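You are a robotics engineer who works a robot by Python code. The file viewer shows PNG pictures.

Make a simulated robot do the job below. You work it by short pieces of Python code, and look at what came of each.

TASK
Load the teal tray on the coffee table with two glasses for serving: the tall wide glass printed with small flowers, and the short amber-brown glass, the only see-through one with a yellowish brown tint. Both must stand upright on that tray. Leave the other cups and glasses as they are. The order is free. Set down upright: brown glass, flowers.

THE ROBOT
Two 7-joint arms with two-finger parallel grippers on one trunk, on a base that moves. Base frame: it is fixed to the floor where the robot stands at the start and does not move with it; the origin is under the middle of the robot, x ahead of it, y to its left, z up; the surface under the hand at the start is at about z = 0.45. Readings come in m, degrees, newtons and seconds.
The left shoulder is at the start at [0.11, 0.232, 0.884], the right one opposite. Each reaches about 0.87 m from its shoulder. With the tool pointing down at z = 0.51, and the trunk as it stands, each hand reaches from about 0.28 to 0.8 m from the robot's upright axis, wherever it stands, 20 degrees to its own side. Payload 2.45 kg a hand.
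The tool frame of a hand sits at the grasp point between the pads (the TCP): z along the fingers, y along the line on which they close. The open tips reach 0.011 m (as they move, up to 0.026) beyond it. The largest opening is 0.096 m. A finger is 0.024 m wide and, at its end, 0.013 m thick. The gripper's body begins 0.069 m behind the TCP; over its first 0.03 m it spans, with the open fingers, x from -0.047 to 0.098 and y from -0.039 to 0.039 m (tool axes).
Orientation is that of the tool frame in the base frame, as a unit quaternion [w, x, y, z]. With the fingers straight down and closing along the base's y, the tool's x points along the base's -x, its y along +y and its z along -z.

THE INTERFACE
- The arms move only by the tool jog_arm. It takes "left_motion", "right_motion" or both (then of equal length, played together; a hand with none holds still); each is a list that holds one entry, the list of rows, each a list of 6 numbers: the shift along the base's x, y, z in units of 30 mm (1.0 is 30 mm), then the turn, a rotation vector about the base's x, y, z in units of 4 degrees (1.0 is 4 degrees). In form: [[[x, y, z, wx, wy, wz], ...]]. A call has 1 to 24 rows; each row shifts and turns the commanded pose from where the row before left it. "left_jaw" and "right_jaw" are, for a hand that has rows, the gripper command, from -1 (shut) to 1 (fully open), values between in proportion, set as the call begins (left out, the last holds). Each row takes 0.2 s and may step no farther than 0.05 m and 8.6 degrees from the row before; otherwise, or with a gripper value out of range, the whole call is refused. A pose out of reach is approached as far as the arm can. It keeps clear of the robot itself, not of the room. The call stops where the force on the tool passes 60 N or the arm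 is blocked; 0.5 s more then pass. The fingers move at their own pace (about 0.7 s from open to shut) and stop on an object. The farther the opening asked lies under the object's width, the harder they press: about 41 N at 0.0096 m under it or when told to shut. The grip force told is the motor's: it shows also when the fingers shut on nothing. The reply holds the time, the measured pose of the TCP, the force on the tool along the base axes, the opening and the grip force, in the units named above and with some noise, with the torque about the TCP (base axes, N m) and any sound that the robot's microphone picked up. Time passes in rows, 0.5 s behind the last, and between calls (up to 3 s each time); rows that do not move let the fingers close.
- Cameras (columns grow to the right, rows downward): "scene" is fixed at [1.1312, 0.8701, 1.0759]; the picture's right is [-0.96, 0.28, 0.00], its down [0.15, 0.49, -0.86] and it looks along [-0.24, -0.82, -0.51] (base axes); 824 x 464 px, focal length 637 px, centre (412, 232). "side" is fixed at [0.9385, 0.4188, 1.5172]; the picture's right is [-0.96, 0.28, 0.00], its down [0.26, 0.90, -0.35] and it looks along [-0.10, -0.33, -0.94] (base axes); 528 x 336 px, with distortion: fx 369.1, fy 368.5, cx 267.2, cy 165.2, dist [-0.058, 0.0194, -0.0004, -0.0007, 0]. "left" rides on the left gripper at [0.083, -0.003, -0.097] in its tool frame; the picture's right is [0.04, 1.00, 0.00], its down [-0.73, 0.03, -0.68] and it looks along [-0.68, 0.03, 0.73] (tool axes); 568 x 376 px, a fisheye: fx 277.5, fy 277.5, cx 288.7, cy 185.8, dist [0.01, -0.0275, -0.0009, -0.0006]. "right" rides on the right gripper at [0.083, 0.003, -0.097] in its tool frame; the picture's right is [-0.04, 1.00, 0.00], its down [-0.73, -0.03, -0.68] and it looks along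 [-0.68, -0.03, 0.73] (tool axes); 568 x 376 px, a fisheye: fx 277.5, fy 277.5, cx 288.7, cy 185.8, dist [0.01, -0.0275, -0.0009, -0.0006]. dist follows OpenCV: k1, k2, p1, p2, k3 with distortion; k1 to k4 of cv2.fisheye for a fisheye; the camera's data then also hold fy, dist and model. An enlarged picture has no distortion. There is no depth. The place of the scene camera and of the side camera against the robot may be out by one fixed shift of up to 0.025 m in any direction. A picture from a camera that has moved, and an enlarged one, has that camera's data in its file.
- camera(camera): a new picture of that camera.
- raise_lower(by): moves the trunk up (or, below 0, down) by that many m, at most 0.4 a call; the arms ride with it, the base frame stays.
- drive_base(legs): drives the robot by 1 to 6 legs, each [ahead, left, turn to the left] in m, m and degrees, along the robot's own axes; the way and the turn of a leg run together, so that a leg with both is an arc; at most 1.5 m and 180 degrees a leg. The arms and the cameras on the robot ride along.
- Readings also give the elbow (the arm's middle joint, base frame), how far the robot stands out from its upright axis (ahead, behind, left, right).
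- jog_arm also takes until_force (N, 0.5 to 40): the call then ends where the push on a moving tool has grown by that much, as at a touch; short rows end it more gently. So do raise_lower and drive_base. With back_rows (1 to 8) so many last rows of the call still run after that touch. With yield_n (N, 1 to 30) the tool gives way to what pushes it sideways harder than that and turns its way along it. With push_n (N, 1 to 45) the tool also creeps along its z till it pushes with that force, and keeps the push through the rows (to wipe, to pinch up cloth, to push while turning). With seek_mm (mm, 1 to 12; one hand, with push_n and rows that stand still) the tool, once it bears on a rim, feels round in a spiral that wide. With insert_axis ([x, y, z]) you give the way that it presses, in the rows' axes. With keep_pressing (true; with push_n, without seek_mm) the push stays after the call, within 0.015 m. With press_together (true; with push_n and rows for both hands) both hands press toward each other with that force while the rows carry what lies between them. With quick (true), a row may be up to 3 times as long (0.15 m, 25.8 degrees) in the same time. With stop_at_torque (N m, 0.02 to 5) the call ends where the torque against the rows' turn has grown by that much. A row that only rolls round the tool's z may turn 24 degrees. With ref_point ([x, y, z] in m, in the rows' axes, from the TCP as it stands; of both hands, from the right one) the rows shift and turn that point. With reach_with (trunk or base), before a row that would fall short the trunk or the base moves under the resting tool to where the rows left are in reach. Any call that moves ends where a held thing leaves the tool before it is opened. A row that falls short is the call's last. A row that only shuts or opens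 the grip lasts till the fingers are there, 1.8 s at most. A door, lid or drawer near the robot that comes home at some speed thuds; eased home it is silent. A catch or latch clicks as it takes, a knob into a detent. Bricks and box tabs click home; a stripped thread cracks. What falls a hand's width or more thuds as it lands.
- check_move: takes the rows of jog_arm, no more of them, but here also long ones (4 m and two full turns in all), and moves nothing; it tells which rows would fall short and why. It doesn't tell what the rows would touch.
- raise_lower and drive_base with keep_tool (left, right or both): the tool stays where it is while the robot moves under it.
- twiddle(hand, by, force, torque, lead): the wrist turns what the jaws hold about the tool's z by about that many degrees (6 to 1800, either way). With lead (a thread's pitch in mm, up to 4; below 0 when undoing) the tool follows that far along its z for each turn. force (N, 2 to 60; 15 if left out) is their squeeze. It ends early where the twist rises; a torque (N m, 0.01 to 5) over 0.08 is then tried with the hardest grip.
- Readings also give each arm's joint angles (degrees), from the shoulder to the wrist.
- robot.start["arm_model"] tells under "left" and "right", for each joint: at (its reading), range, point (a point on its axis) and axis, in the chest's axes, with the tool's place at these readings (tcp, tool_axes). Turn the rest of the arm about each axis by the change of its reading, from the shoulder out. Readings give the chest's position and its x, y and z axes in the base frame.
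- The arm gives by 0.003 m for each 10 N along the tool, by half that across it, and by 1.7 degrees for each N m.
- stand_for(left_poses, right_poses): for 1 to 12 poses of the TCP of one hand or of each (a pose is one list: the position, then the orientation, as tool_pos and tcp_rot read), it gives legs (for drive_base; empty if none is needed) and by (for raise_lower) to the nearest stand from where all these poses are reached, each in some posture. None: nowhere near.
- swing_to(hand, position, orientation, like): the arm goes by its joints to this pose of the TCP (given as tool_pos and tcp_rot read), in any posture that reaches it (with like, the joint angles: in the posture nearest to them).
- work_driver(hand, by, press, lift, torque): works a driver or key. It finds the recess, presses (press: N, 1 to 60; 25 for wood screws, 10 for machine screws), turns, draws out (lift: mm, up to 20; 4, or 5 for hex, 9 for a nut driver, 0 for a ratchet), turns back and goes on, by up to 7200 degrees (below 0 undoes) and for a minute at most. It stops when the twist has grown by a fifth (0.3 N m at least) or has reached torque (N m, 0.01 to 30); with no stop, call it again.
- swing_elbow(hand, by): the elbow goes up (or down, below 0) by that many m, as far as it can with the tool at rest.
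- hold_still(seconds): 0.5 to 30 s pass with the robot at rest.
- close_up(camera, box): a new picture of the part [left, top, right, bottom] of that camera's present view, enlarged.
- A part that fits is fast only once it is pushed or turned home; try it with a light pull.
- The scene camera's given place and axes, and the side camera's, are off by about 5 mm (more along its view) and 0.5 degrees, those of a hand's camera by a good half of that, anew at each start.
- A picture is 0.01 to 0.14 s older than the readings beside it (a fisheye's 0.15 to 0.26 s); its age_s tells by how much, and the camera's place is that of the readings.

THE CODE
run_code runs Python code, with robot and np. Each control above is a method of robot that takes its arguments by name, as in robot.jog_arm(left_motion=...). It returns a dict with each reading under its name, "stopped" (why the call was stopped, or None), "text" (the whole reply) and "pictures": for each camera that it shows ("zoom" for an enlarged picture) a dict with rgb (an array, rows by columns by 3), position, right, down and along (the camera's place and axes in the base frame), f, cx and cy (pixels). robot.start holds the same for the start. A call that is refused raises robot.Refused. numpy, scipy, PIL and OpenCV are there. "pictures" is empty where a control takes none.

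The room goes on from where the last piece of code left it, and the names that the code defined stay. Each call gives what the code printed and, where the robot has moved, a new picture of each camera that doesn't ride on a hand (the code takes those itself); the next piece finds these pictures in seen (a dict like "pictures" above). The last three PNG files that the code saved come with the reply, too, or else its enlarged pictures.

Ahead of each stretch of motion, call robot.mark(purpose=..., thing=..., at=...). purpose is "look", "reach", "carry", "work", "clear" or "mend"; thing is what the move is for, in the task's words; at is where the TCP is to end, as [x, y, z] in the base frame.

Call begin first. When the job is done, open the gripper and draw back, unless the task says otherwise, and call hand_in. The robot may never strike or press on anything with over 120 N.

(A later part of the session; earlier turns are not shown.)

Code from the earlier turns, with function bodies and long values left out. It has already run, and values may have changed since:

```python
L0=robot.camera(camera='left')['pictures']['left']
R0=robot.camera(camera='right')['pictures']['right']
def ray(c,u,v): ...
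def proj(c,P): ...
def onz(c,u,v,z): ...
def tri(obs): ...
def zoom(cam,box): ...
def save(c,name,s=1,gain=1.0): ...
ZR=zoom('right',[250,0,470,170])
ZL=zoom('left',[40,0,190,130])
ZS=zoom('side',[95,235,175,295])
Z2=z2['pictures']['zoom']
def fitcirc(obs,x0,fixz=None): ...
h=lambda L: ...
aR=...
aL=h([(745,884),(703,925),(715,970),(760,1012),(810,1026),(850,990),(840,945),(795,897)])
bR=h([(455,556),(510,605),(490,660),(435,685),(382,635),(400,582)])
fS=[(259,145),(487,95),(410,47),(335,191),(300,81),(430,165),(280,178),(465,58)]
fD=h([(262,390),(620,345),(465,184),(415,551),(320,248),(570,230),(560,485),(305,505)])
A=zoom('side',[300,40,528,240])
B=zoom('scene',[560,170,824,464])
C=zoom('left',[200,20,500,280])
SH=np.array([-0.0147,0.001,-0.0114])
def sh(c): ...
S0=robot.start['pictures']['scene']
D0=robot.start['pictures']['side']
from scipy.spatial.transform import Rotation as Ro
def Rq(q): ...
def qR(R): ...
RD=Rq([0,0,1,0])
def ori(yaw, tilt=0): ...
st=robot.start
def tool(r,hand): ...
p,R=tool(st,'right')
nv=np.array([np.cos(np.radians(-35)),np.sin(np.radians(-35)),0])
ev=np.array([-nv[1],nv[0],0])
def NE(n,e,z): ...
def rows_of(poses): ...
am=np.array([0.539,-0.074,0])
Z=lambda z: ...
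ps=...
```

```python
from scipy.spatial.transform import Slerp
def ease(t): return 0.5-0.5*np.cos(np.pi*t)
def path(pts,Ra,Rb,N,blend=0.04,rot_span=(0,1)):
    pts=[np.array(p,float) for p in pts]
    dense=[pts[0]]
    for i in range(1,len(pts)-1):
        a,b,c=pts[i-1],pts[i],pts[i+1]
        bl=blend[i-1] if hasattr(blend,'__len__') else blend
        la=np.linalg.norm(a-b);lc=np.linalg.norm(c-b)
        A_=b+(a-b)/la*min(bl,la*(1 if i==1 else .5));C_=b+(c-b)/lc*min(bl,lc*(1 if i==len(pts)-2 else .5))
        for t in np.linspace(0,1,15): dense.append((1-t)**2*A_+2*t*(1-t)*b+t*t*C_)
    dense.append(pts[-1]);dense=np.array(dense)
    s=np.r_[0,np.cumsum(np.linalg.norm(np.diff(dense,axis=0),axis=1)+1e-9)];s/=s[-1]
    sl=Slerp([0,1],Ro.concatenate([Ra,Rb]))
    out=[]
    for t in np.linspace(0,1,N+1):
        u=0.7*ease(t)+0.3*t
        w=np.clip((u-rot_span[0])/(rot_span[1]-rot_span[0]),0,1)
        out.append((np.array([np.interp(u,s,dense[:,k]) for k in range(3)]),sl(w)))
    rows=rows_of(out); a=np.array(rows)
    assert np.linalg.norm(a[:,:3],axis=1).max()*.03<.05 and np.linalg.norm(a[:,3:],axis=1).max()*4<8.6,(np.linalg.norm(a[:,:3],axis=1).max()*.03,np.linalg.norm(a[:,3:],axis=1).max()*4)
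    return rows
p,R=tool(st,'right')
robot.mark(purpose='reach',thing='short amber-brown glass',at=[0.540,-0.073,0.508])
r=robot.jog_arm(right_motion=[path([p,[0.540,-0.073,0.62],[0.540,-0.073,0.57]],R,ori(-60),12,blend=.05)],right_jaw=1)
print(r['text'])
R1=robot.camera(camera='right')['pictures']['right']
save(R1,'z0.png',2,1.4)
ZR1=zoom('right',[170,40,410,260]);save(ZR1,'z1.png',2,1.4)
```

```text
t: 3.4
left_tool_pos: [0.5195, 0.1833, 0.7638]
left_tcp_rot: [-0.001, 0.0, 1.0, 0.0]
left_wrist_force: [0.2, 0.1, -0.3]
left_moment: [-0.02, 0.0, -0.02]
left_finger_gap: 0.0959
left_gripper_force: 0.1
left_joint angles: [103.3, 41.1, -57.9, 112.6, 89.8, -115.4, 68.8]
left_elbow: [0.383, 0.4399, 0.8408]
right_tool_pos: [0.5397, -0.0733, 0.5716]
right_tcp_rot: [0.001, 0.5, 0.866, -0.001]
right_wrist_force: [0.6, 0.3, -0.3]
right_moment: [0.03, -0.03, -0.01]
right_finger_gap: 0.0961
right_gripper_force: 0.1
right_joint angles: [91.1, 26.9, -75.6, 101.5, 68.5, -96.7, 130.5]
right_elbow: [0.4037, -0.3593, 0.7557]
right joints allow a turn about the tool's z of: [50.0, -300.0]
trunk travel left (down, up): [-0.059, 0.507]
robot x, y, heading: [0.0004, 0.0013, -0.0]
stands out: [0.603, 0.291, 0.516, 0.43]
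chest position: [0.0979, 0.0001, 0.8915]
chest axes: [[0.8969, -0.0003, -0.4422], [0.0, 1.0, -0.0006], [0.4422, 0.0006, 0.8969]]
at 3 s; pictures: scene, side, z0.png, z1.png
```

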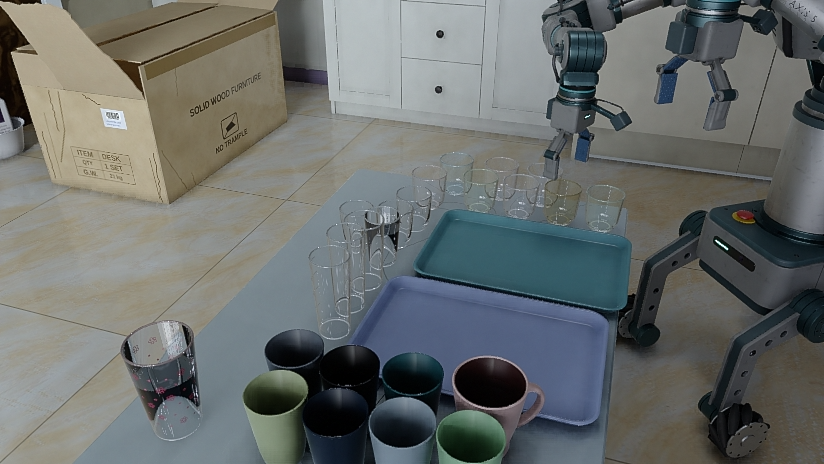

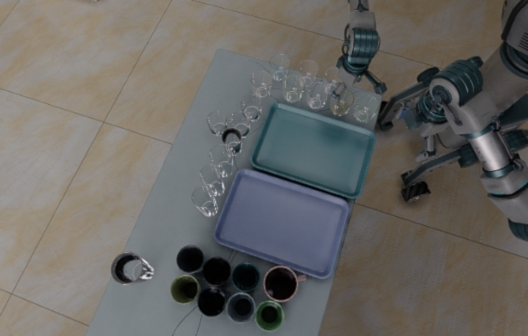

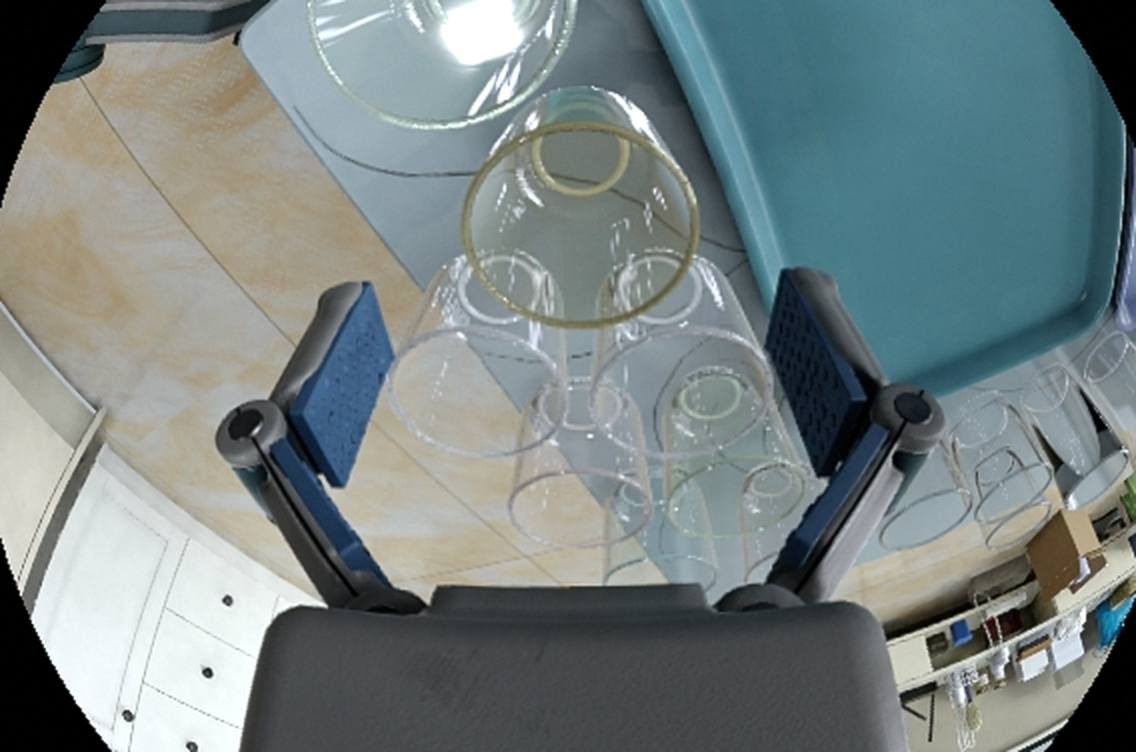

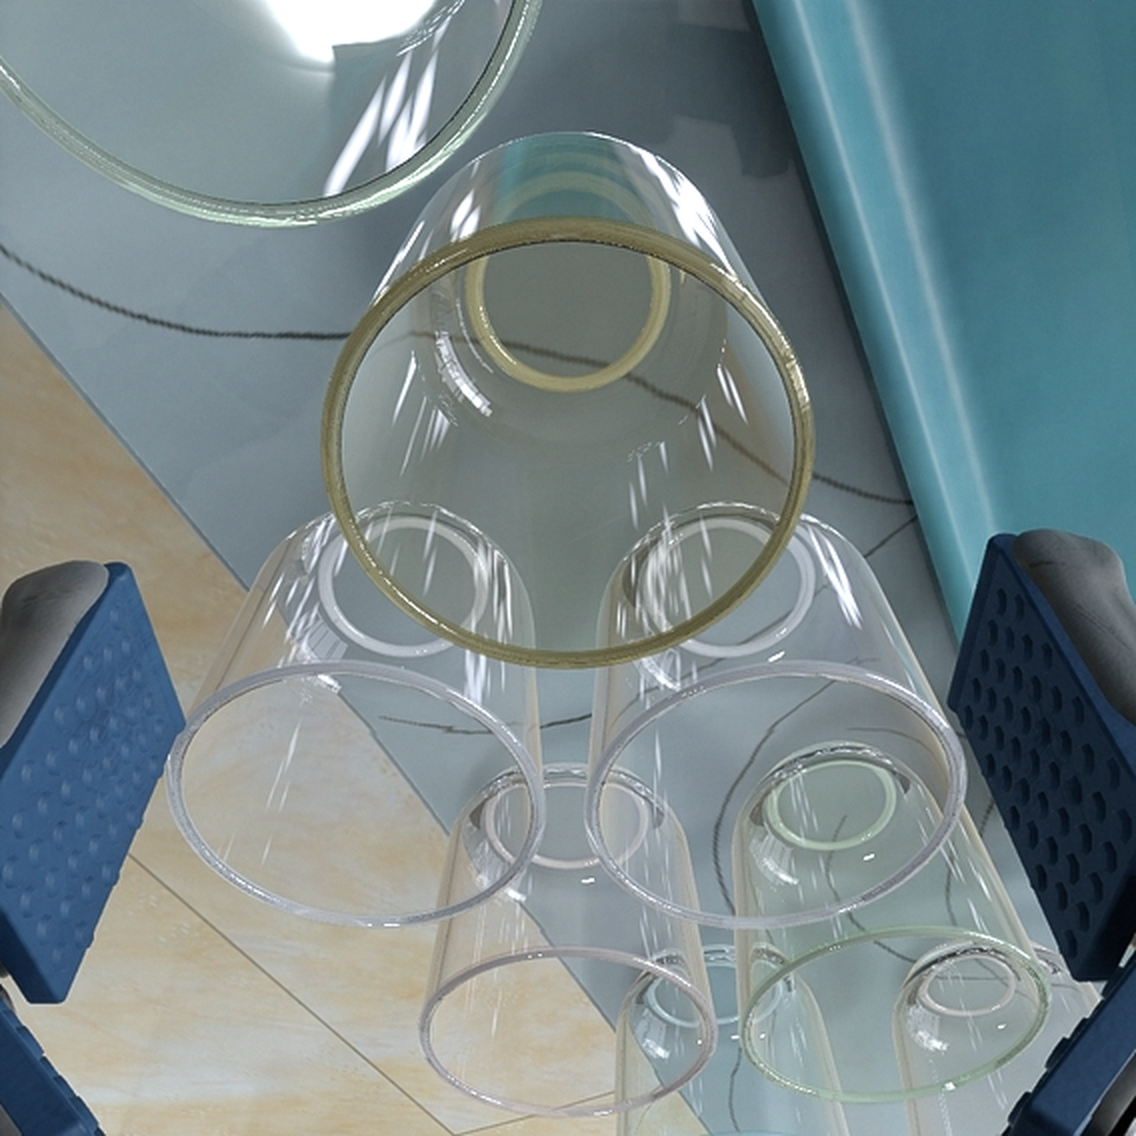

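```python
aR1=h([(570,217),(700,245),(785,330),(816,440),(790,545),(700,637),(570,669),(440,637),(350,548),(321,440),(350,335),(440,248)])
print(fitcirc([(ZR,aR),(ZR1,aR1)],[.54,-.07,.525,.035]))
print(fitcirc([(ZR,aR),(ZR1,aR1),(ZL,aL)],[.54,-.07,.525,.035]))
for z in (.52,.525,.53): print(fitcirc([(ZR1,aR1)],[.54,-.07,.525,.035],z),fitcirc([(ZR,aR)],[.54,-.07,.525,.035],z))
bR1=h([(467,285),(672,285),(570,392),(495,358),(645,358)])
print(fitcirc([(ZR1,bR1)],[.54,-.07,.525,.035],.45),fitcirc([(ZR,bR),(ZR1,bR1)],[.54,-.07,.45,.02]))
p,R=tool(r,'right')
for ys,pts in [(-.048,[(130,567),(187,722),(66,1002)]),(.048,[(990,538),(947,702),(1072,980)])]:
    for u,v in pts:
        o,d=ray(ZR1,u/2,v/2); o=R.inv().apply(o-p); d=R.inv().apply(d)
        print(o+d*(ys-o[1])/d[1])
```

```text
(array([ 0.5394, -0.0724,  0.521 ,  0.036 ]), np.float64(0.0004977848606551705))
(array([ 0.5394, -0.0728,  0.5232,  0.0358]), np.float64(0.0014740835836085716))
(array([ 0.5402, -0.073 ,  0.52  ,  0.0363]), np.float64(0.00018754981398615023)) (array([ 0.5392, -0.072 ,  0.52  ,  0.036 ]), np.float64(0.0003289900284003783))
(array([ 0.5389, -0.0706,  0.525 ,  0.0351]), np.float64(0.00018117490528506207)) (array([ 0.5372, -0.0736,  0.525 ,  0.0354]), np.float64(0.00032267786361923185))
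(array([ 0.5376, -0.0682,  0.53  ,  0.0338]), np.float64(0.00017479999658395718)) (array([ 0.5351, -0.0752,  0.53  ,  0.0347]), np.float64(0.0003163656988376818))
(array([ 0.5403, -0.0722,  0.45  ,  0.0198]), np.float64(7.559720230446931e-05)) (array([ 0.5399, -0.072 ,  0.45  ,  0.0198]), np.float64(0.00040301742220030584))
[ 0.0144 -0.048   0.0085]
[-0.0089 -0.048   0.0089]
[-0.0064 -0.048  -0.0346]
[0.0128 0.048  0.0111]
[-0.0112  0.048   0.0112]
[-0.0086  0.048  -0.0332]
at 3 s; pictures: none, as the robot has not moved
```

```python
g1=np.array([0.540,-0.0725,0.503])
robot.mark(purpose='reach',thing='short amber-brown glass',at=g1.tolist())
r=robot.jog_arm(right_motion=[path([[0.540,-0.073,0.57],g1],ori(-60),ori(-60),7)])
print(r['stopped'],r['right_tool_pos'],r['right_wrist_force'])
if r['stopped'] is None and np.linalg.norm(r['right_wrist_force'])<4:
    r=robot.jog_arm(right_motion=[[[0]*6]*2],right_jaw=0.32)
    print(r['text'])
save(robot.camera(camera='right')['pictures']['right'],'z0.png',2,1.4)
save(zoom('scene',[470,120,670,250]),'z1.png',1,1.3)
```

```text
None [0.5419, -0.0738, 0.5053] [0.6, -0.4, 0.4]
t: 6.2
left_tool_pos: [0.5195, 0.1833, 0.7637]
left_tcp_rot: [-0.001, 0.0, 1.0, 0.0]
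left_wrist_force: [0.5, -0.3, 0.2]
left_mean force: [0.14, -0.02, 0.02]
left_moment: [0.01, 0.02, 0.02]
left_finger_gap: 0.0959
left_gripper_force: 0.0
left_joint angles: [103.4, 41.1, -57.9, 112.6, 89.8, -115.4, 68.8]
left_elbow: [0.3815, 0.4392, 0.8376]
right_tool_pos: [0.5403, -0.0738, 0.5059]
right_tcp_rot: [0.001, 0.498, 0.867, -0.001]
right_wrist_force: [0.6, 0.6, 1.4]
right_mean force: [0.23, 0.16, 0.66]
right_moment: [0.05, -0.03, 0.02]
right_finger_gap: 0.0682
right_gripper_force: 18.6
right_joint angles: [86.5, 26.2, -79.4, 96.8, 63.3, -90.0, 128.0]
right_elbow: [0.3914, -0.3558, 0.7317]
right joints allow a turn about the tool's z of: [70.0, -300.0]
trunk travel left (down, up): [-0.059, 0.507]
robot x, y, heading: [0.0004, 0.0013, -0.0]
stands out: [0.591, 0.291, 0.516, 0.426]
chest position: [0.0979, 0.0001, 0.8912]
chest axes: [[0.8966, -0.0003, -0.4427], [0.0, 1.0, -0.0007], [0.4427, 0.0006, 0.8966]]
at 6 s; pictures: scene, side, z0.png, z1.png
```

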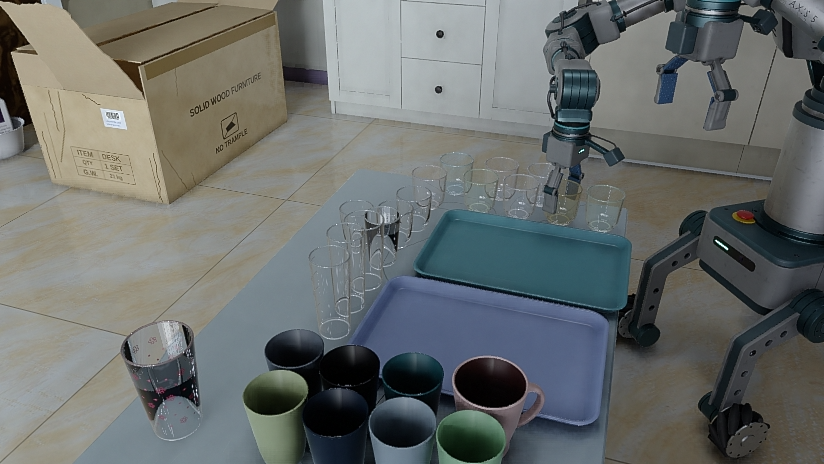

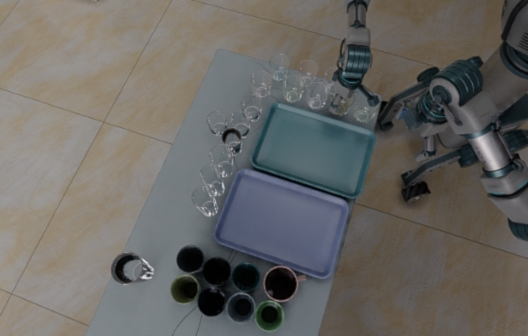

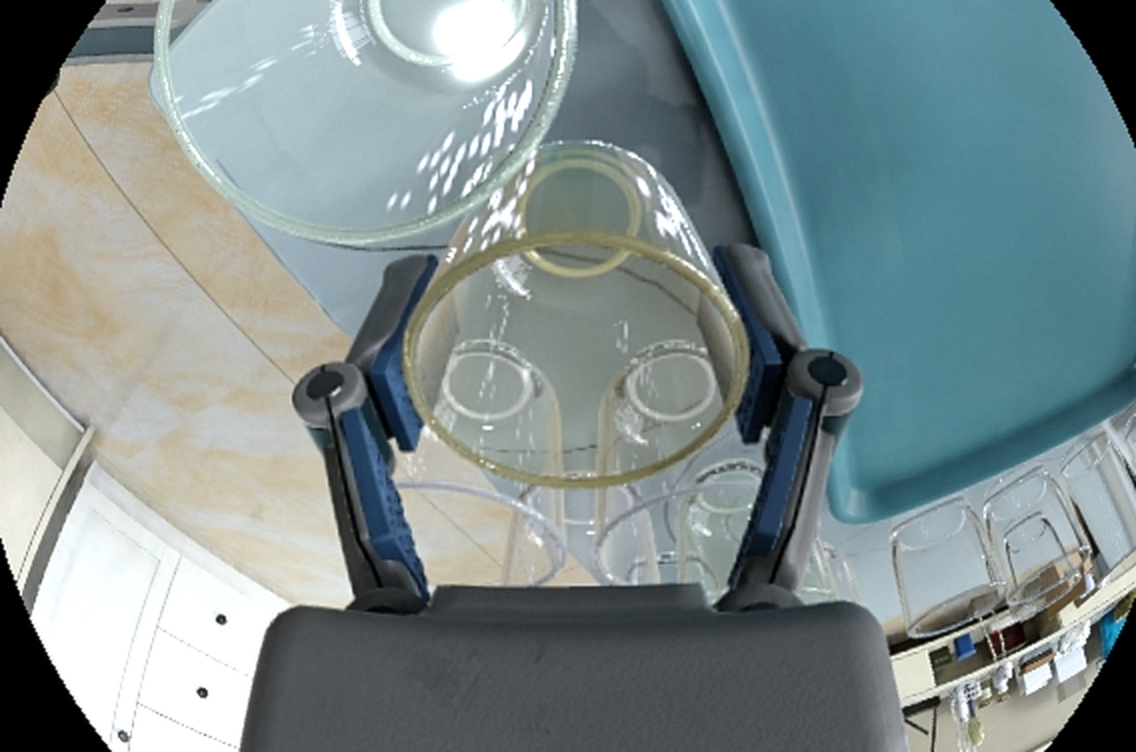

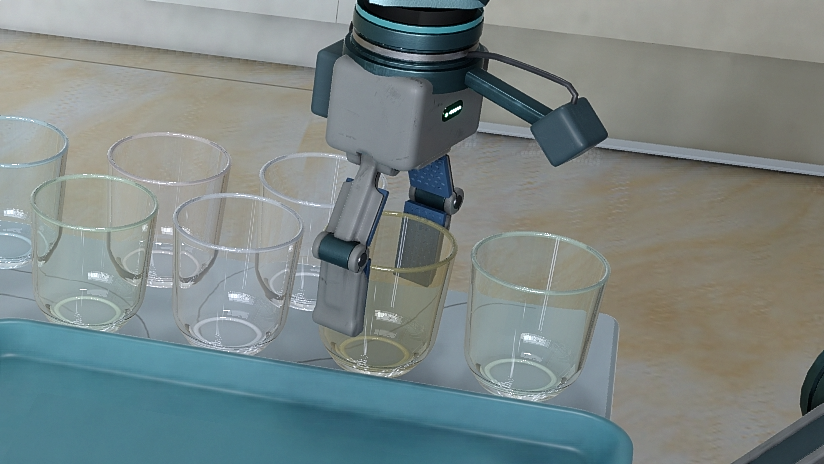

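```python
pl1=NE(.585,.405,0)
robot.mark(purpose='carry',thing='short amber-brown glass',at=(pl1+Z(.509)).tolist())
rows=path([g1,g1+Z(.10),pl1+Z(.595),pl1+Z(.518)],ori(-60),ori(-55),20,blend=[.035,.05],rot_span=(.3,.8))
r=robot.jog_arm(right_motion=[rows])
print(r['text'])
save(robot.camera(camera='right')['pictures']['right'],'z0.png',2,1.4)
save(zoom('scene',[400,150,640,300]),'z1.png',1,1.3)
```

```text
t: 10.8
left_tool_pos: [0.5196, 0.1835, 0.7637]
left_tcp_rot: [-0.001, 0.0, 1.0, 0.0]
left_wrist_force: [0.0, -0.1, 0.3]
left_moment: [-0.02, 0.0, -0.02]
left_finger_gap: 0.0959
left_gripper_force: 0.0
left_joint angles: [103.4, 41.0, -57.9, 112.7, 89.9, -115.4, 69.0]
left_elbow: [0.3843, 0.4359, 0.8447]
right_tool_pos: [0.7112, -0.0031, 0.5183]
right_tcp_rot: [0.001, 0.463, 0.886, -0.001]
right_wrist_force: [-0.4, 0.0, -1.6]
right_moment: [-0.01, -0.02, 0.0]
right_finger_gap: 0.0682
right_gripper_force: 18.1
right_joint angles: [98.5, -9.0, -75.8, 24.4, 67.3, -81.0, 88.2]
right_elbow: [0.4335, -0.147, 0.7924]
right joints allow a turn about the tool's z of: [80.0, -260.0]
trunk travel left (down, up): [-0.059, 0.507]
robot x, y, heading: [0.0004, 0.0013, -0.0]
stands out: [0.765, 0.291, 0.517, 0.295]
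chest position: [0.0989, 0.0008, 0.8904]
chest axes: [[0.8966, -0.0008, -0.4428], [0.0, 1.0, -0.0017], [0.4428, 0.0015, 0.8966]]
at 11 s; pictures: scene, side, z0.png, z1.png
```

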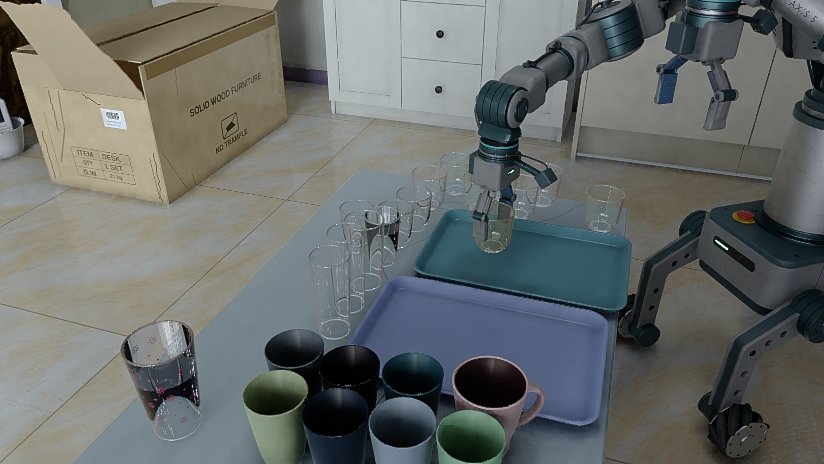

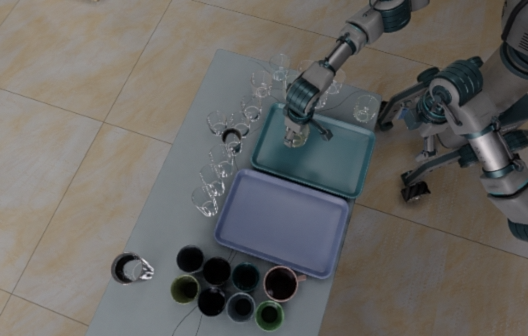

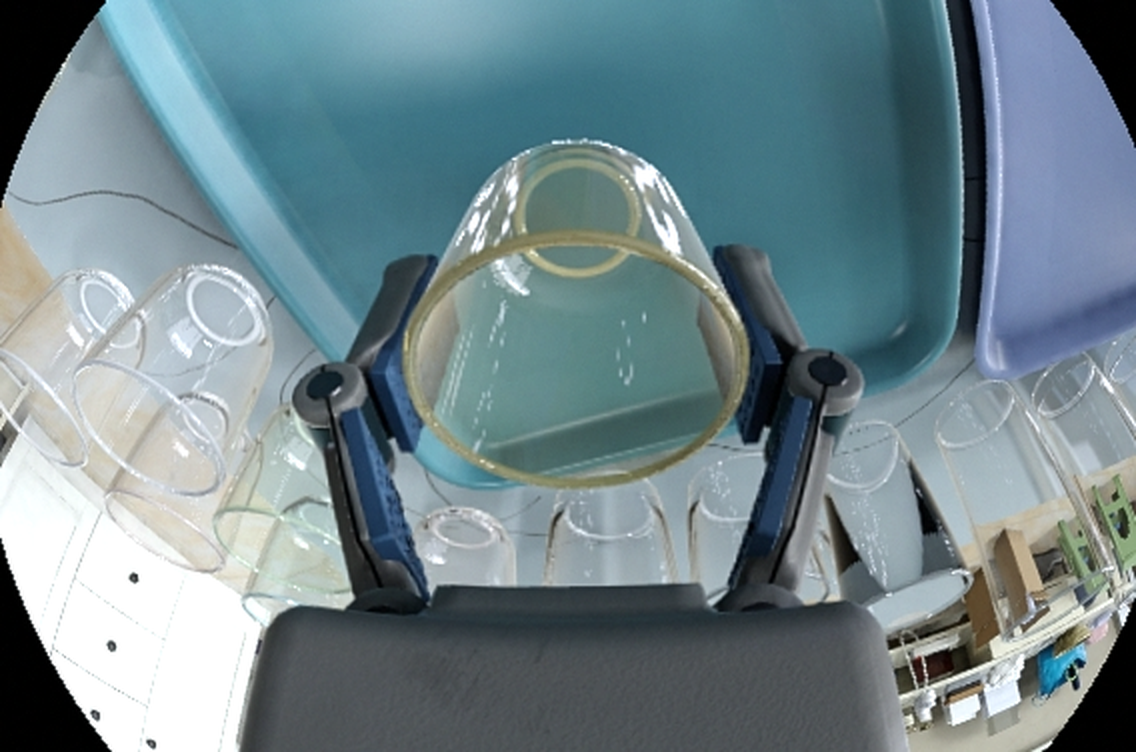

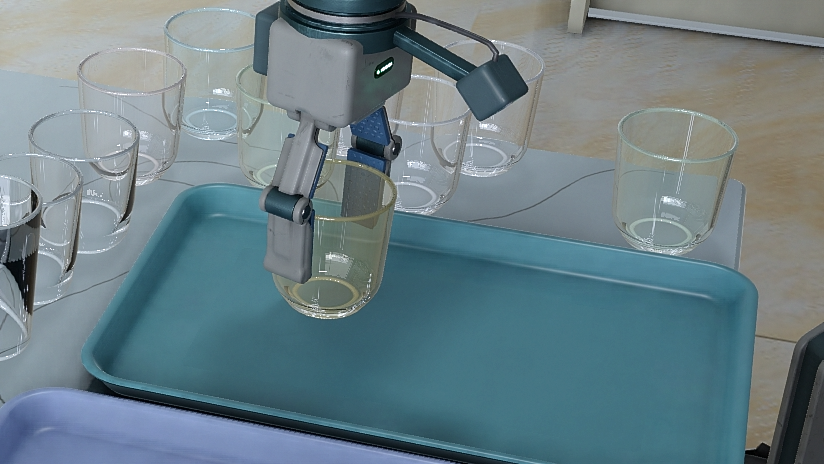

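```python
robot.mark(purpose='carry',thing='short amber-brown glass',at=(pl1+Z(.509)).tolist())
r=robot.jog_arm(right_motion=[[[0,0,-0.002/.03,0,0,0]]*9],until_force=2.5)
print(r['text'])
```

```text
t: 12.9
left_tool_pos: [0.5197, 0.1835, 0.7641]
left_tcp_rot: [-0.001, 0.0, 1.0, 0.0]
left_wrist_force: [0.3, -0.2, -0.1]
left_moment: [-0.01, -0.03, 0.01]
left_finger_gap: 0.0959
left_gripper_force: 0.1
left_joint angles: [103.1, 41.1, -58.0, 112.7, 89.7, -115.3, 68.8]
left_elbow: [0.3843, 0.4359, 0.8447]
right_tool_pos: [0.7144, -0.0024, 0.5083]
right_tcp_rot: [0.0, 0.461, 0.887, -0.001]
right_wrist_force: [-0.3, 0.0, 0.0]
right_moment: [0.01, 0.0, -0.02]
right_finger_gap: 0.0682
right_gripper_force: 18.5
right_joint angles: [97.8, -14.0, -67.5, 14.1, 59.7, -79.1, 82.5]
right_elbow: [0.4223, -0.122, 0.795]
right joints allow a turn about the tool's z of: [0.0, -10.0]
trunk travel left (down, up): [-0.06, 0.507]
robot x, y, heading: [0.0004, 0.0013, -0.0]
stands out: [0.765, 0.291, 0.517, 0.298]
chest position: [0.0971, 0.0015, 0.8916]
chest axes: [[0.8975, -0.0008, -0.441], [0.0001, 1.0, -0.0018], [0.441, 0.0016, 0.8975]]
stopped in row 7 (right hand): the force on the tool changed by as much as was asked; the commanded pose now lies on the row's line, as far along as the tool got
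at 13 s; pictures: scene, side
```

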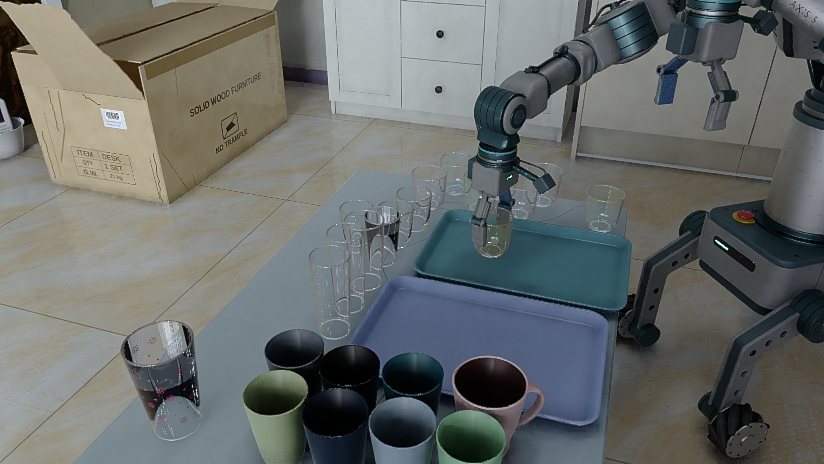

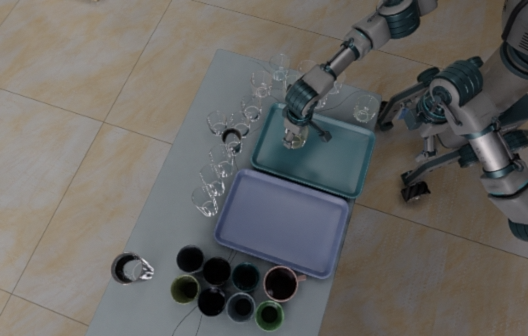

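```python
p,R=tool(r,'right')
home=np.array([0.38,-0.38,0.70])
rows=path([p,p+Z(.11),home],ori(-55),ori(-30),18,blend=.06,rot_span=(.2,1))
ck=robot.check_move(right_motion=[rows]);print(ck['text'])
if 'every row' in ck['text']:
    robot.mark(purpose='clear',thing='short amber-brown glass',at=home.tolist())
    r=robot.jog_arm(right_motion=[[[0]*6]],right_jaw=1)
    print(r['right_finger_gap'],r['right_tool_pos'])
    if r['right_finger_gap']>0.09:
        r=robot.jog_arm(right_motion=[rows]);print(r['text'])
save(zoom('scene',[400,150,640,300]),'z1.png',1,1.3)
```

```text
every row is in reach
0.0956 [0.7141, -0.0035, 0.5085]
t: 18.4
left_tool_pos: [0.5201, 0.183, 0.764]
left_tcp_rot: [-0.001, 0.0, 1.0, 0.001]
left_wrist_force: [0.1, -1.1, -0.6]
left_moment: [0.03, -0.01, 0.01]
left_finger_gap: 0.0959
left_gripper_force: 0.0
left_joint angles: [103.1, 41.2, -58.0, 112.5, 89.6, -115.2, 68.5]
left_elbow: [0.3839, 0.4386, 0.8405]
right_tool_pos: [0.3771, -0.3815, 0.6999]
right_tcp_rot: [0.001, 0.261, 0.965, -0.001]
right_wrist_force: [1.2, 0.0, 0.0]
right_moment: [0.0, 0.02, 0.0]
right_finger_gap: 0.0956
right_gripper_force: 0.0
right_joint angles: [86.7, 93.3, -56.4, 136.4, 94.0, -91.9, 73.8]
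right_elbow: [0.1222, -0.5751, 0.8977]
right joints allow a turn about the tool's z of: [90.0, -240.0]
trunk travel left (down, up): [-0.06, 0.507]
robot x, y, heading: [0.0004, 0.0013, -0.0]
stands out: [0.569, 0.292, 0.515, 0.648]
chest position: [0.0964, -0.0009, 0.8904]
chest axes: [[0.8979, 0.0005, -0.4402], [0.0001, 1.0, 0.0012], [0.4402, -0.0011, 0.8979]]
at 18 s; pictures: scene, side, z1.png
```

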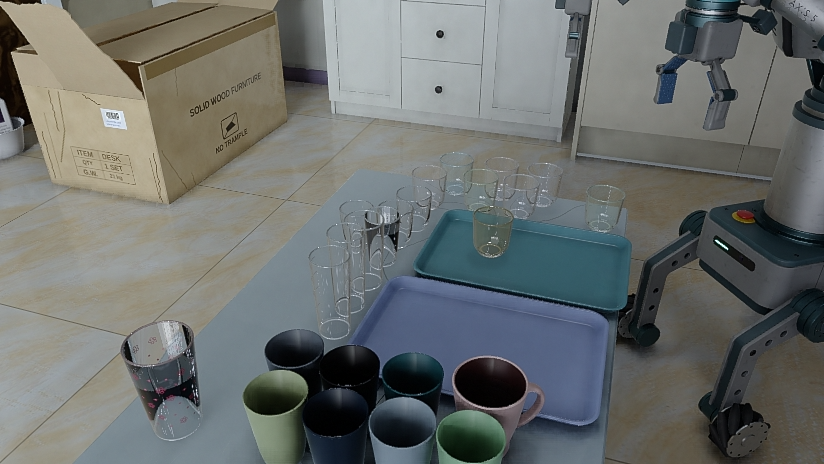

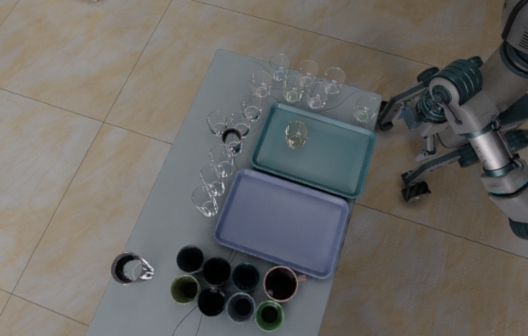

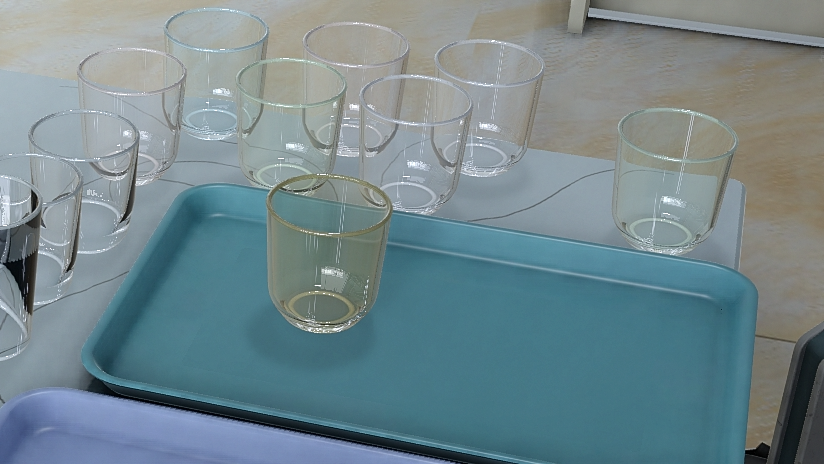

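```python
th=np.radians(-35);D=NE(.055,.61,0)[:2]-np.array(r['robot x, y, heading'][:2])
M=lambda t:np.array([[np.sin(t),-(1-np.cos(t))],[1-np.cos(t),np.sin(t)]])/t
v=np.linalg.solve(M(th),D);print(D,v)
worst=-1
for s in np.linspace(.02,1,25):
    c=M(th*s)@(v*s);Rm=np.array([[np.cos(th*s),-np.sin(th*s)],[np.sin(th*s),np.cos(th*s)]])
    for w in ([.292,-.235],[.292,.235]):
        P=c+Rm@w
        if P@ev[:2]>.1: worst=max(worst,P@nv[:2])
print('nearest wheel n',worst)
assert worst<.36
Rm=np.array([[np.cos(th),-np.sin(th)],[np.sin(th),np.cos(th)]])
endL=np.r_[NE(.055,.61,0)[:2]+Rm@np.array([.52,.182]),.764]
robot.mark(purpose='reach',thing='tall wide glass printed with small flowers',at=endL.tolist())
r=robot.drive_base(legs=[[float(v[0]),float(v[1]),-35]])
print(r['text'])
L1=robot.camera(camera='left')['pictures']['left'];save(L1,'z0.png',2,1.4)
```

```text
[0.3945 0.4668] [0.2396 0.5727]
nearest wheel n 0.3474179885495408
t: 21.8
left_tool_pos: [0.9319, 0.3315, 0.7639]
left_tcp_rot: [-0.001, 0.301, 0.954, -0.001]
left_wrist_force: [0.4, 0.3, -0.7]
left_moment: [0.01, 0.02, 0.0]
left_finger_gap: 0.0959
left_gripper_force: 0.1
left_joint angles: [103.2, 41.0, -58.1, 112.5, 89.7, -115.3, 68.7]
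left_elbow: [0.9635, 0.616, 0.8405]
right_tool_pos: [0.4914, -0.0499, 0.6997]
right_tcp_rot: [0.002, 0.539, 0.842, -0.003]
right_wrist_force: [0.4, 0.3, 0.4]
right_moment: [0.0, -0.03, 0.0]
right_finger_gap: 0.0956
right_gripper_force: 0.0
right_joint angles: [86.6, 93.7, -56.5, 136.5, 94.0, -91.5, 73.5]
right_elbow: [0.167, -0.0637, 0.8983]
trunk travel left (down, up): [-0.06, 0.507]
robot x, y, heading: [0.4013, 0.4805, -35.2]
stands out: [0.569, 0.313, 0.517, 0.644]
chest position: [0.4828, 0.4242, 0.8907]
chest axes: [[0.7343, -0.5167, -0.4403], [0.5743, 0.8186, -0.003], [0.362, -0.2506, 0.8979]]
at 22 s; pictures: scene, side, z0.png
```

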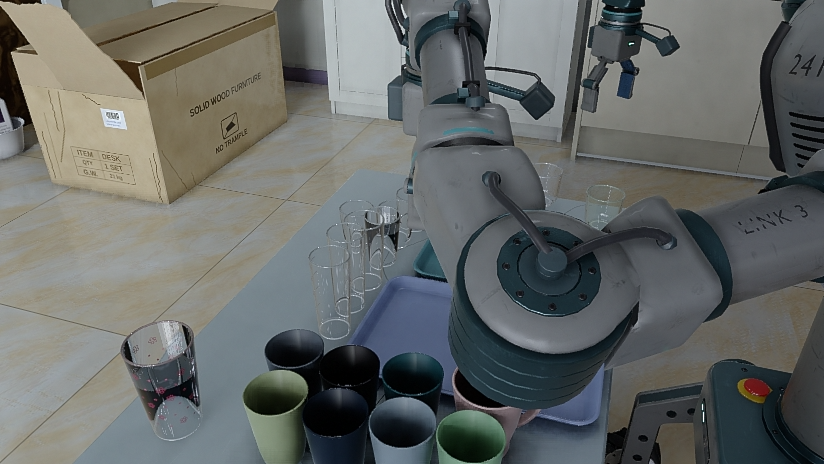

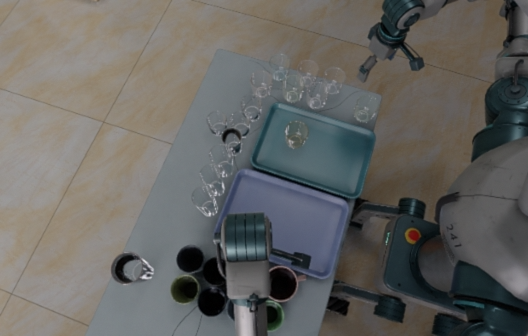

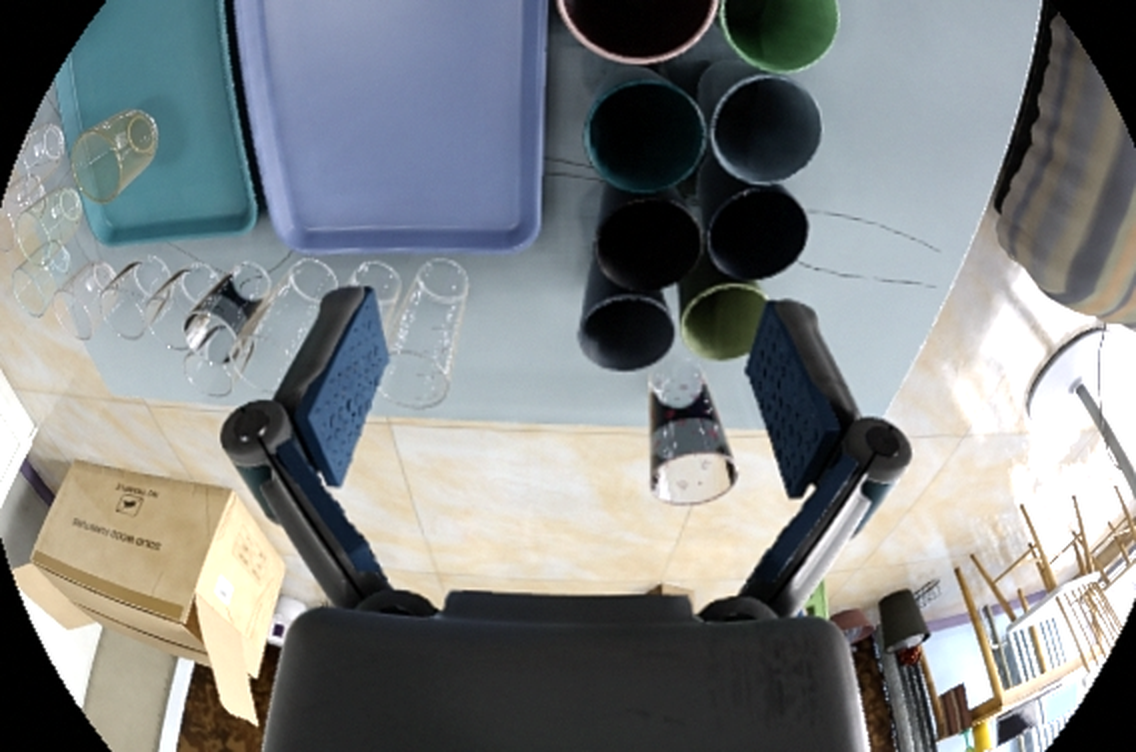

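```python
ZL1=zoom('left',[300,165,400,265]);save(ZL1,'z0.png',2,1.1)
fl=np.array([1.233,0.2545,0])
p,R=tool(r,'left')
for yaw,tilt in [(-30,20),(-30,22),(-30,25)]:
    Rg=ori(yaw,tilt);az=Rg.apply([0,0,1])
    g=fl+Z(.563)
    ps=[(p,R),(g-az*.09,Rg),(g,Rg),(g+Z(.17)-nv*.01,Rg),(NE(.50,.80,.74),ori(-45,tilt)),(NE(.46,.425,.70),ori(-70,tilt)),(NE(.46,.425,.565),ori(-70,tilt))]
    print(yaw,tilt,robot.check_move(left_motion=[rows_of(ps)])['text'])
print(robot.check_move(left_motion=[rows_of([(p,R),(p+nv*.6,R)])])['text'])
```

```text
-30 20 every row is in reach
-30 22 every row is in reach
-30 25 left hand would fall short: row 4 (row 4: joint 4 at its end (1 is at the shoulder); short by 0.007 m and 0.0 degrees; another posture of the arm reaches the last pose; with reach_with the robot looks for a place from which the rows are in reach)
left hand would fall short: row 1 (row 1: the arm is stretched; short by 0.353 m and 0.0 degrees; no clear posture reaches the last pose from here; it does with the base 0.45 m ahead and 0.0 to the left; with reach_with the robot looks for a place from which the rows are in reach)
at 22 s; pictures: scene, side, z0.png
```

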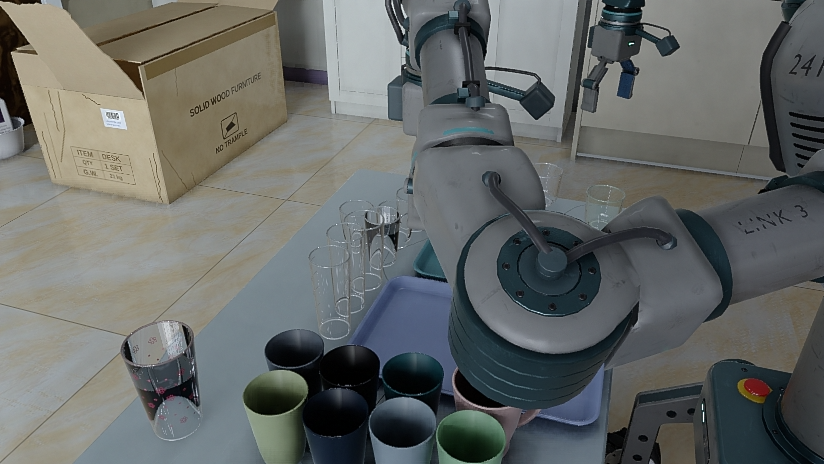

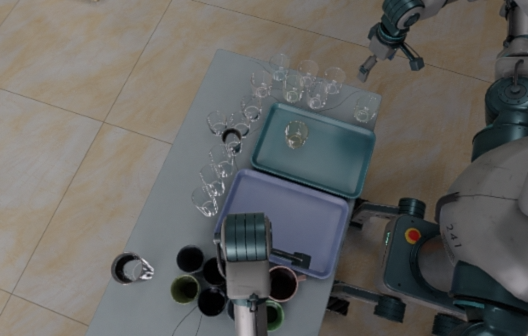

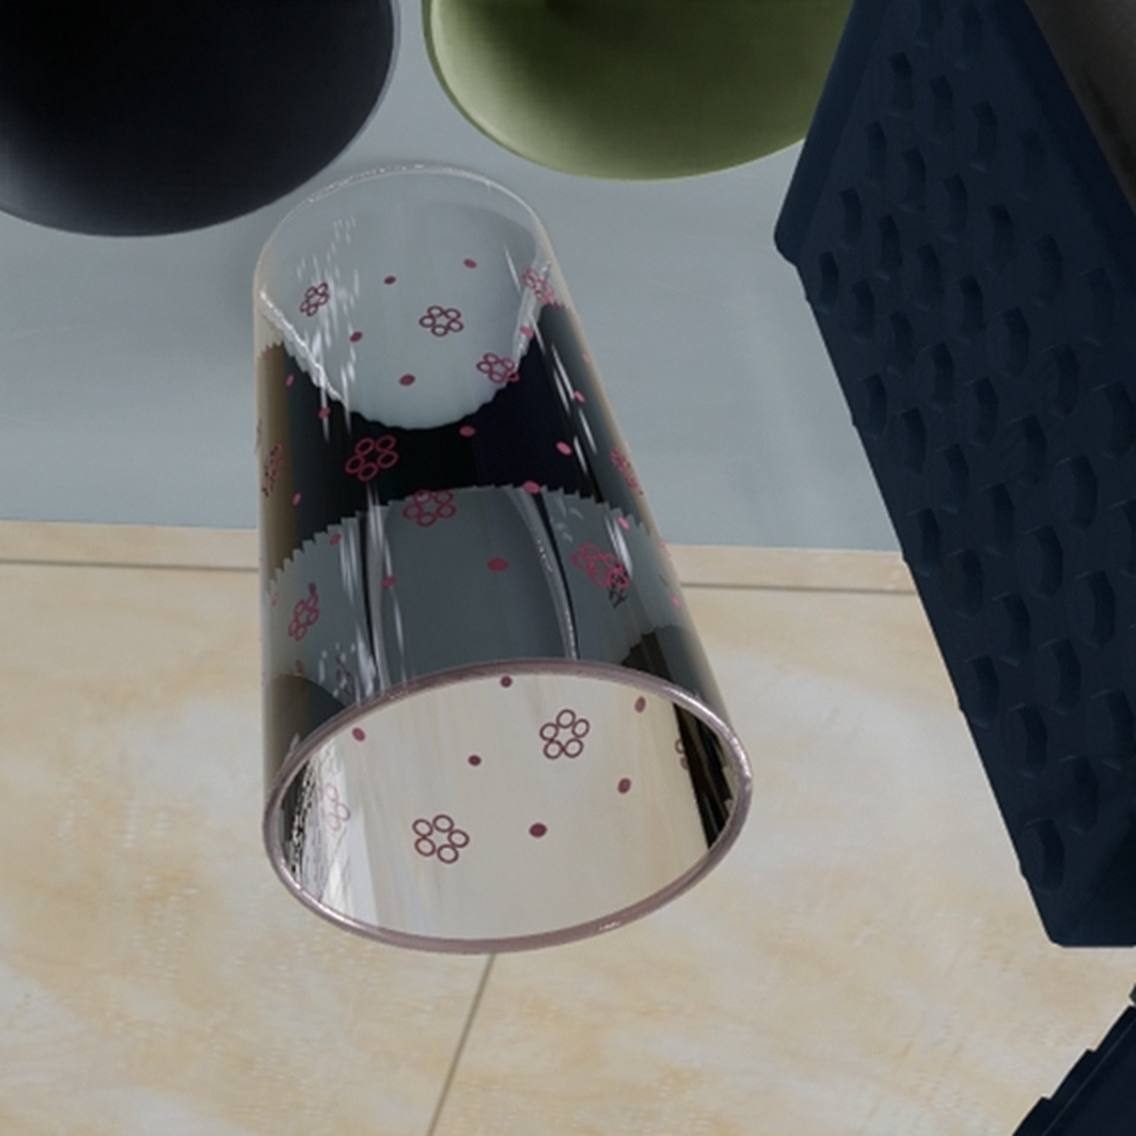

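```python
fL1=h([(263,830),(300,748),(400,685),(550,658),(680,682),(754,780),(715,868),(610,932),(470,954),(330,920)])
fit=fitcirc([(ZL1,fL1),(sh(Z2),fS),(sh(ZS),fD)],[1.23,.25,.585,.04]);print(fit)
print(fitcirc([(ZL1,fL1),(sh(ZS),fD)],[1.23,.25,.585,.04]),fitcirc([(ZL1,fL1)],[1.23,.25,.585,.04],.583))
print('base',fitcirc([(ZL1,h([(254,285),(275,230),(330,185),(420,164),(500,187),(545,235)]))],[1.23,.25,.585,.03],.452))
fl=np.r_[fit[0][:2],0]
assert np.linalg.norm(fl[:2]-[1.233,.2545])<.015
Rg=ori(-30,20);az=Rg.apply([0,0,1]);g2=fl+Z(.563);pre=g2-az*.075
p,R=tool(r,'left')
rows=path([p,g2-az*.16,pre],R,Rg,14,blend=.07,rot_span=(0,.85))
ck=robot.check_move(left_motion=[rows]);print(ck['text'])
if 'every row' in ck['text']:
    robot.mark(purpose='reach',thing='tall wide glass printed with small flowers',at=g2.tolist())
    r=robot.jog_arm(left_motion=[rows],left_jaw=1);print(r['text'],pre)
    ZL2=zoom('left',[170,40,410,260]);save(ZL2,'z1.png',2,1.2)
```

```text
(array([1.2331, 0.2546, 0.5875, 0.0393]), np.float64(0.0012113580099607413))
(array([1.2302, 0.2551, 0.5902, 0.0388]), np.float64(0.0005271918938293398)) (array([1.2399, 0.2517, 0.583 , 0.0395]), np.float64(0.0003344295458882339))
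base (array([1.2437, 0.2498, 0.452 , 0.0285]), np.float64(0.00022265367502030035))
every row is in reach
t: 25.7
left_tool_pos: [1.2102, 0.2663, 0.6356]
left_tcp_rot: [0.169, 0.257, 0.951, -0.045]
left_wrist_force: [0.3, 0.2, 0.4]
left_moment: [0.0, -0.03, 0.02]
left_finger_gap: 0.0959
left_gripper_force: 0.0
left_joint angles: [102.4, 32.3, -71.9, 59.1, 64.7, -75.8, 30.4]
left_elbow: [0.96, 0.5628, 0.8266]
right_tool_pos: [0.4913, -0.0503, 0.6984]
right_tcp_rot: [0.001, 0.539, 0.842, -0.002]
right_wrist_force: [-0.2, 0.3, 1.3]
right_moment: [-0.01, 0.0, 0.01]
right_finger_gap: 0.0956
right_gripper_force: 0.0
right_joint angles: [86.5, 93.6, -56.6, 136.5, 93.8, -91.5, 73.7]
right_elbow: [0.1683, -0.0631, 0.8975]
left joints allow a turn about the tool's z of: [200.0, -150.0]
trunk travel left (down, up): [-0.06, 0.507]
robot x, y, heading: [0.3985, 0.4776, -34.8]
stands out: [0.804, 0.311, 0.465, 0.648]
chest position: [0.4795, 0.4217, 0.8918]
chest axes: [[0.7362, -0.5153, -0.4386], [0.5738, 0.819, 0.001], [0.3587, -0.2525, 0.8987]] [1.2108 0.2675 0.6335]
at 26 s; pictures: scene, side, z1.png
```

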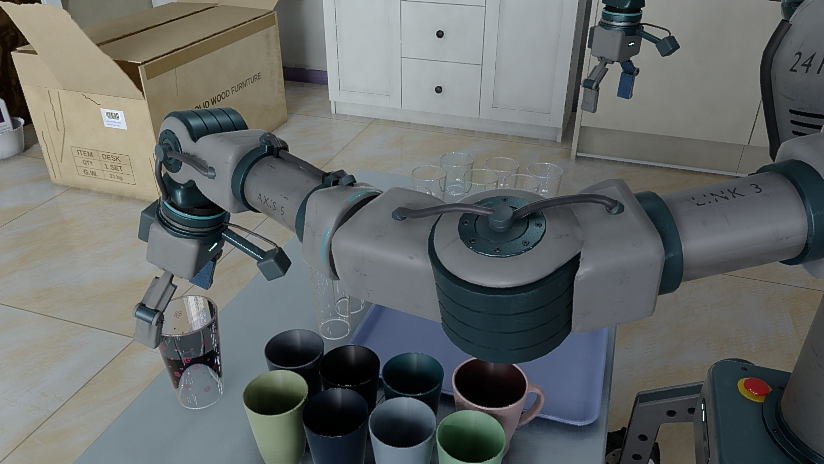

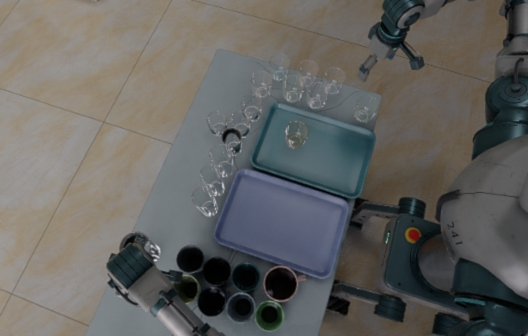

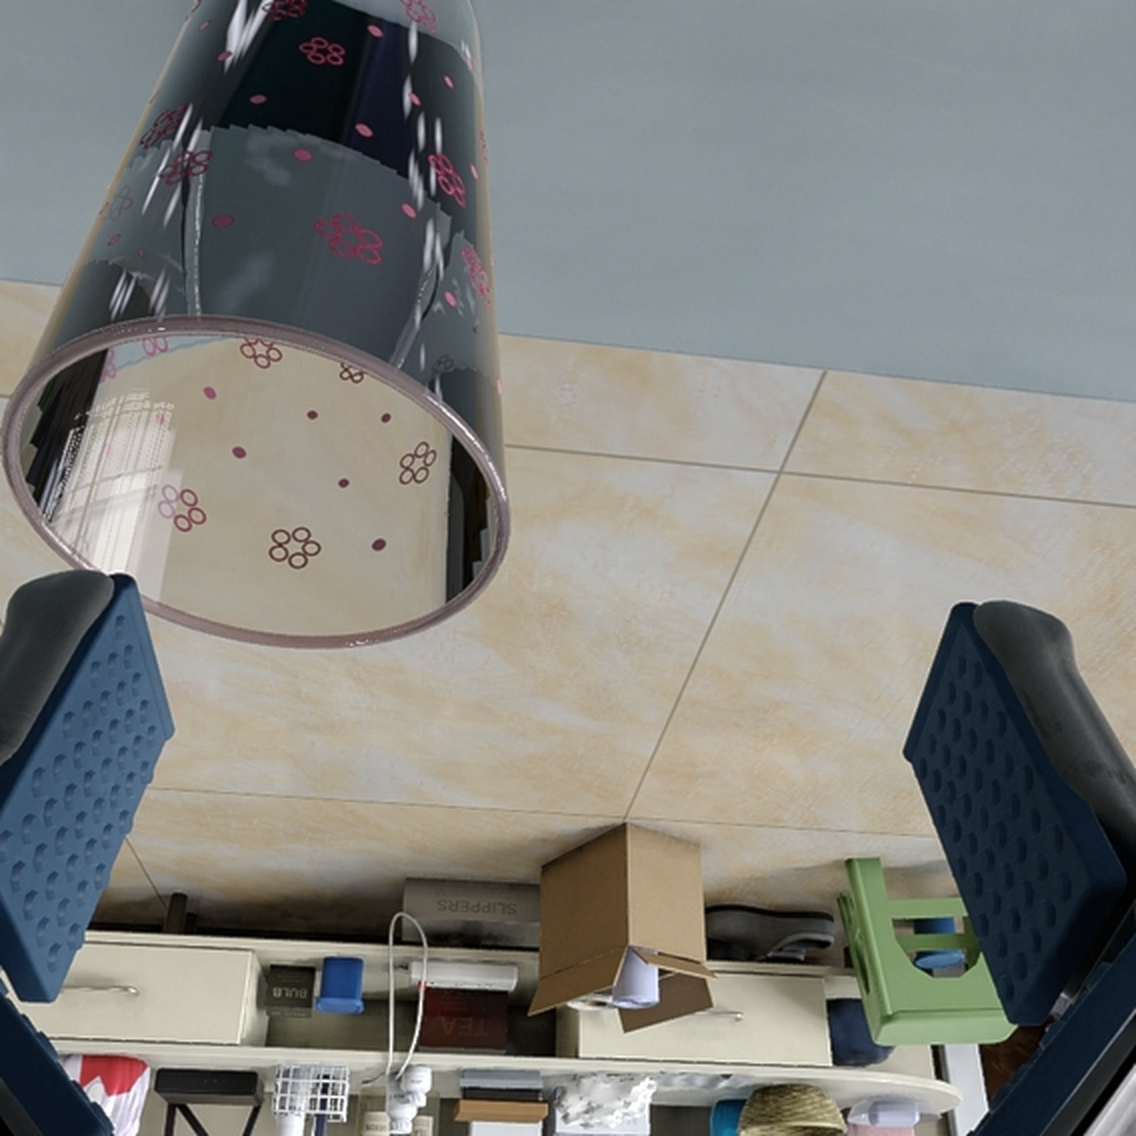

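```python
Z2b=zoom('scene',[120,270,280,420]);save(Z2b,'z0.png',1.5,1.2)
ZSb=zoom('side',[105,215,185,275]);save(ZSb,'z1.png',2,1.3)
ZL3=zoom('left',[130,10,330,200]);save(ZL3,'z2.png',2,1.2)
fL2=h([(2,440),(40,362),(110,324),(190,316),(300,327),(420,382),(490,455),(511,520),(480,595),(400,638),(320,648),(220,636),(45,540)])
for z in (.58,.585,.59): print(fitcirc([(ZL2,fL2)],[1.21,.21,.585,.04],z))
```

```text
(array([1.2171, 0.2057, 0.58  , 0.0409]), np.float64(0.0002798943953902045))
(array([1.2127, 0.2105, 0.585 , 0.0392]), np.float64(0.0002681143282439989))
(array([1.2083, 0.2152, 0.59  , 0.0374]), np.float64(0.00025633426109868064))
at 26 s; pictures: z0.png, z1.png, z2.png
```

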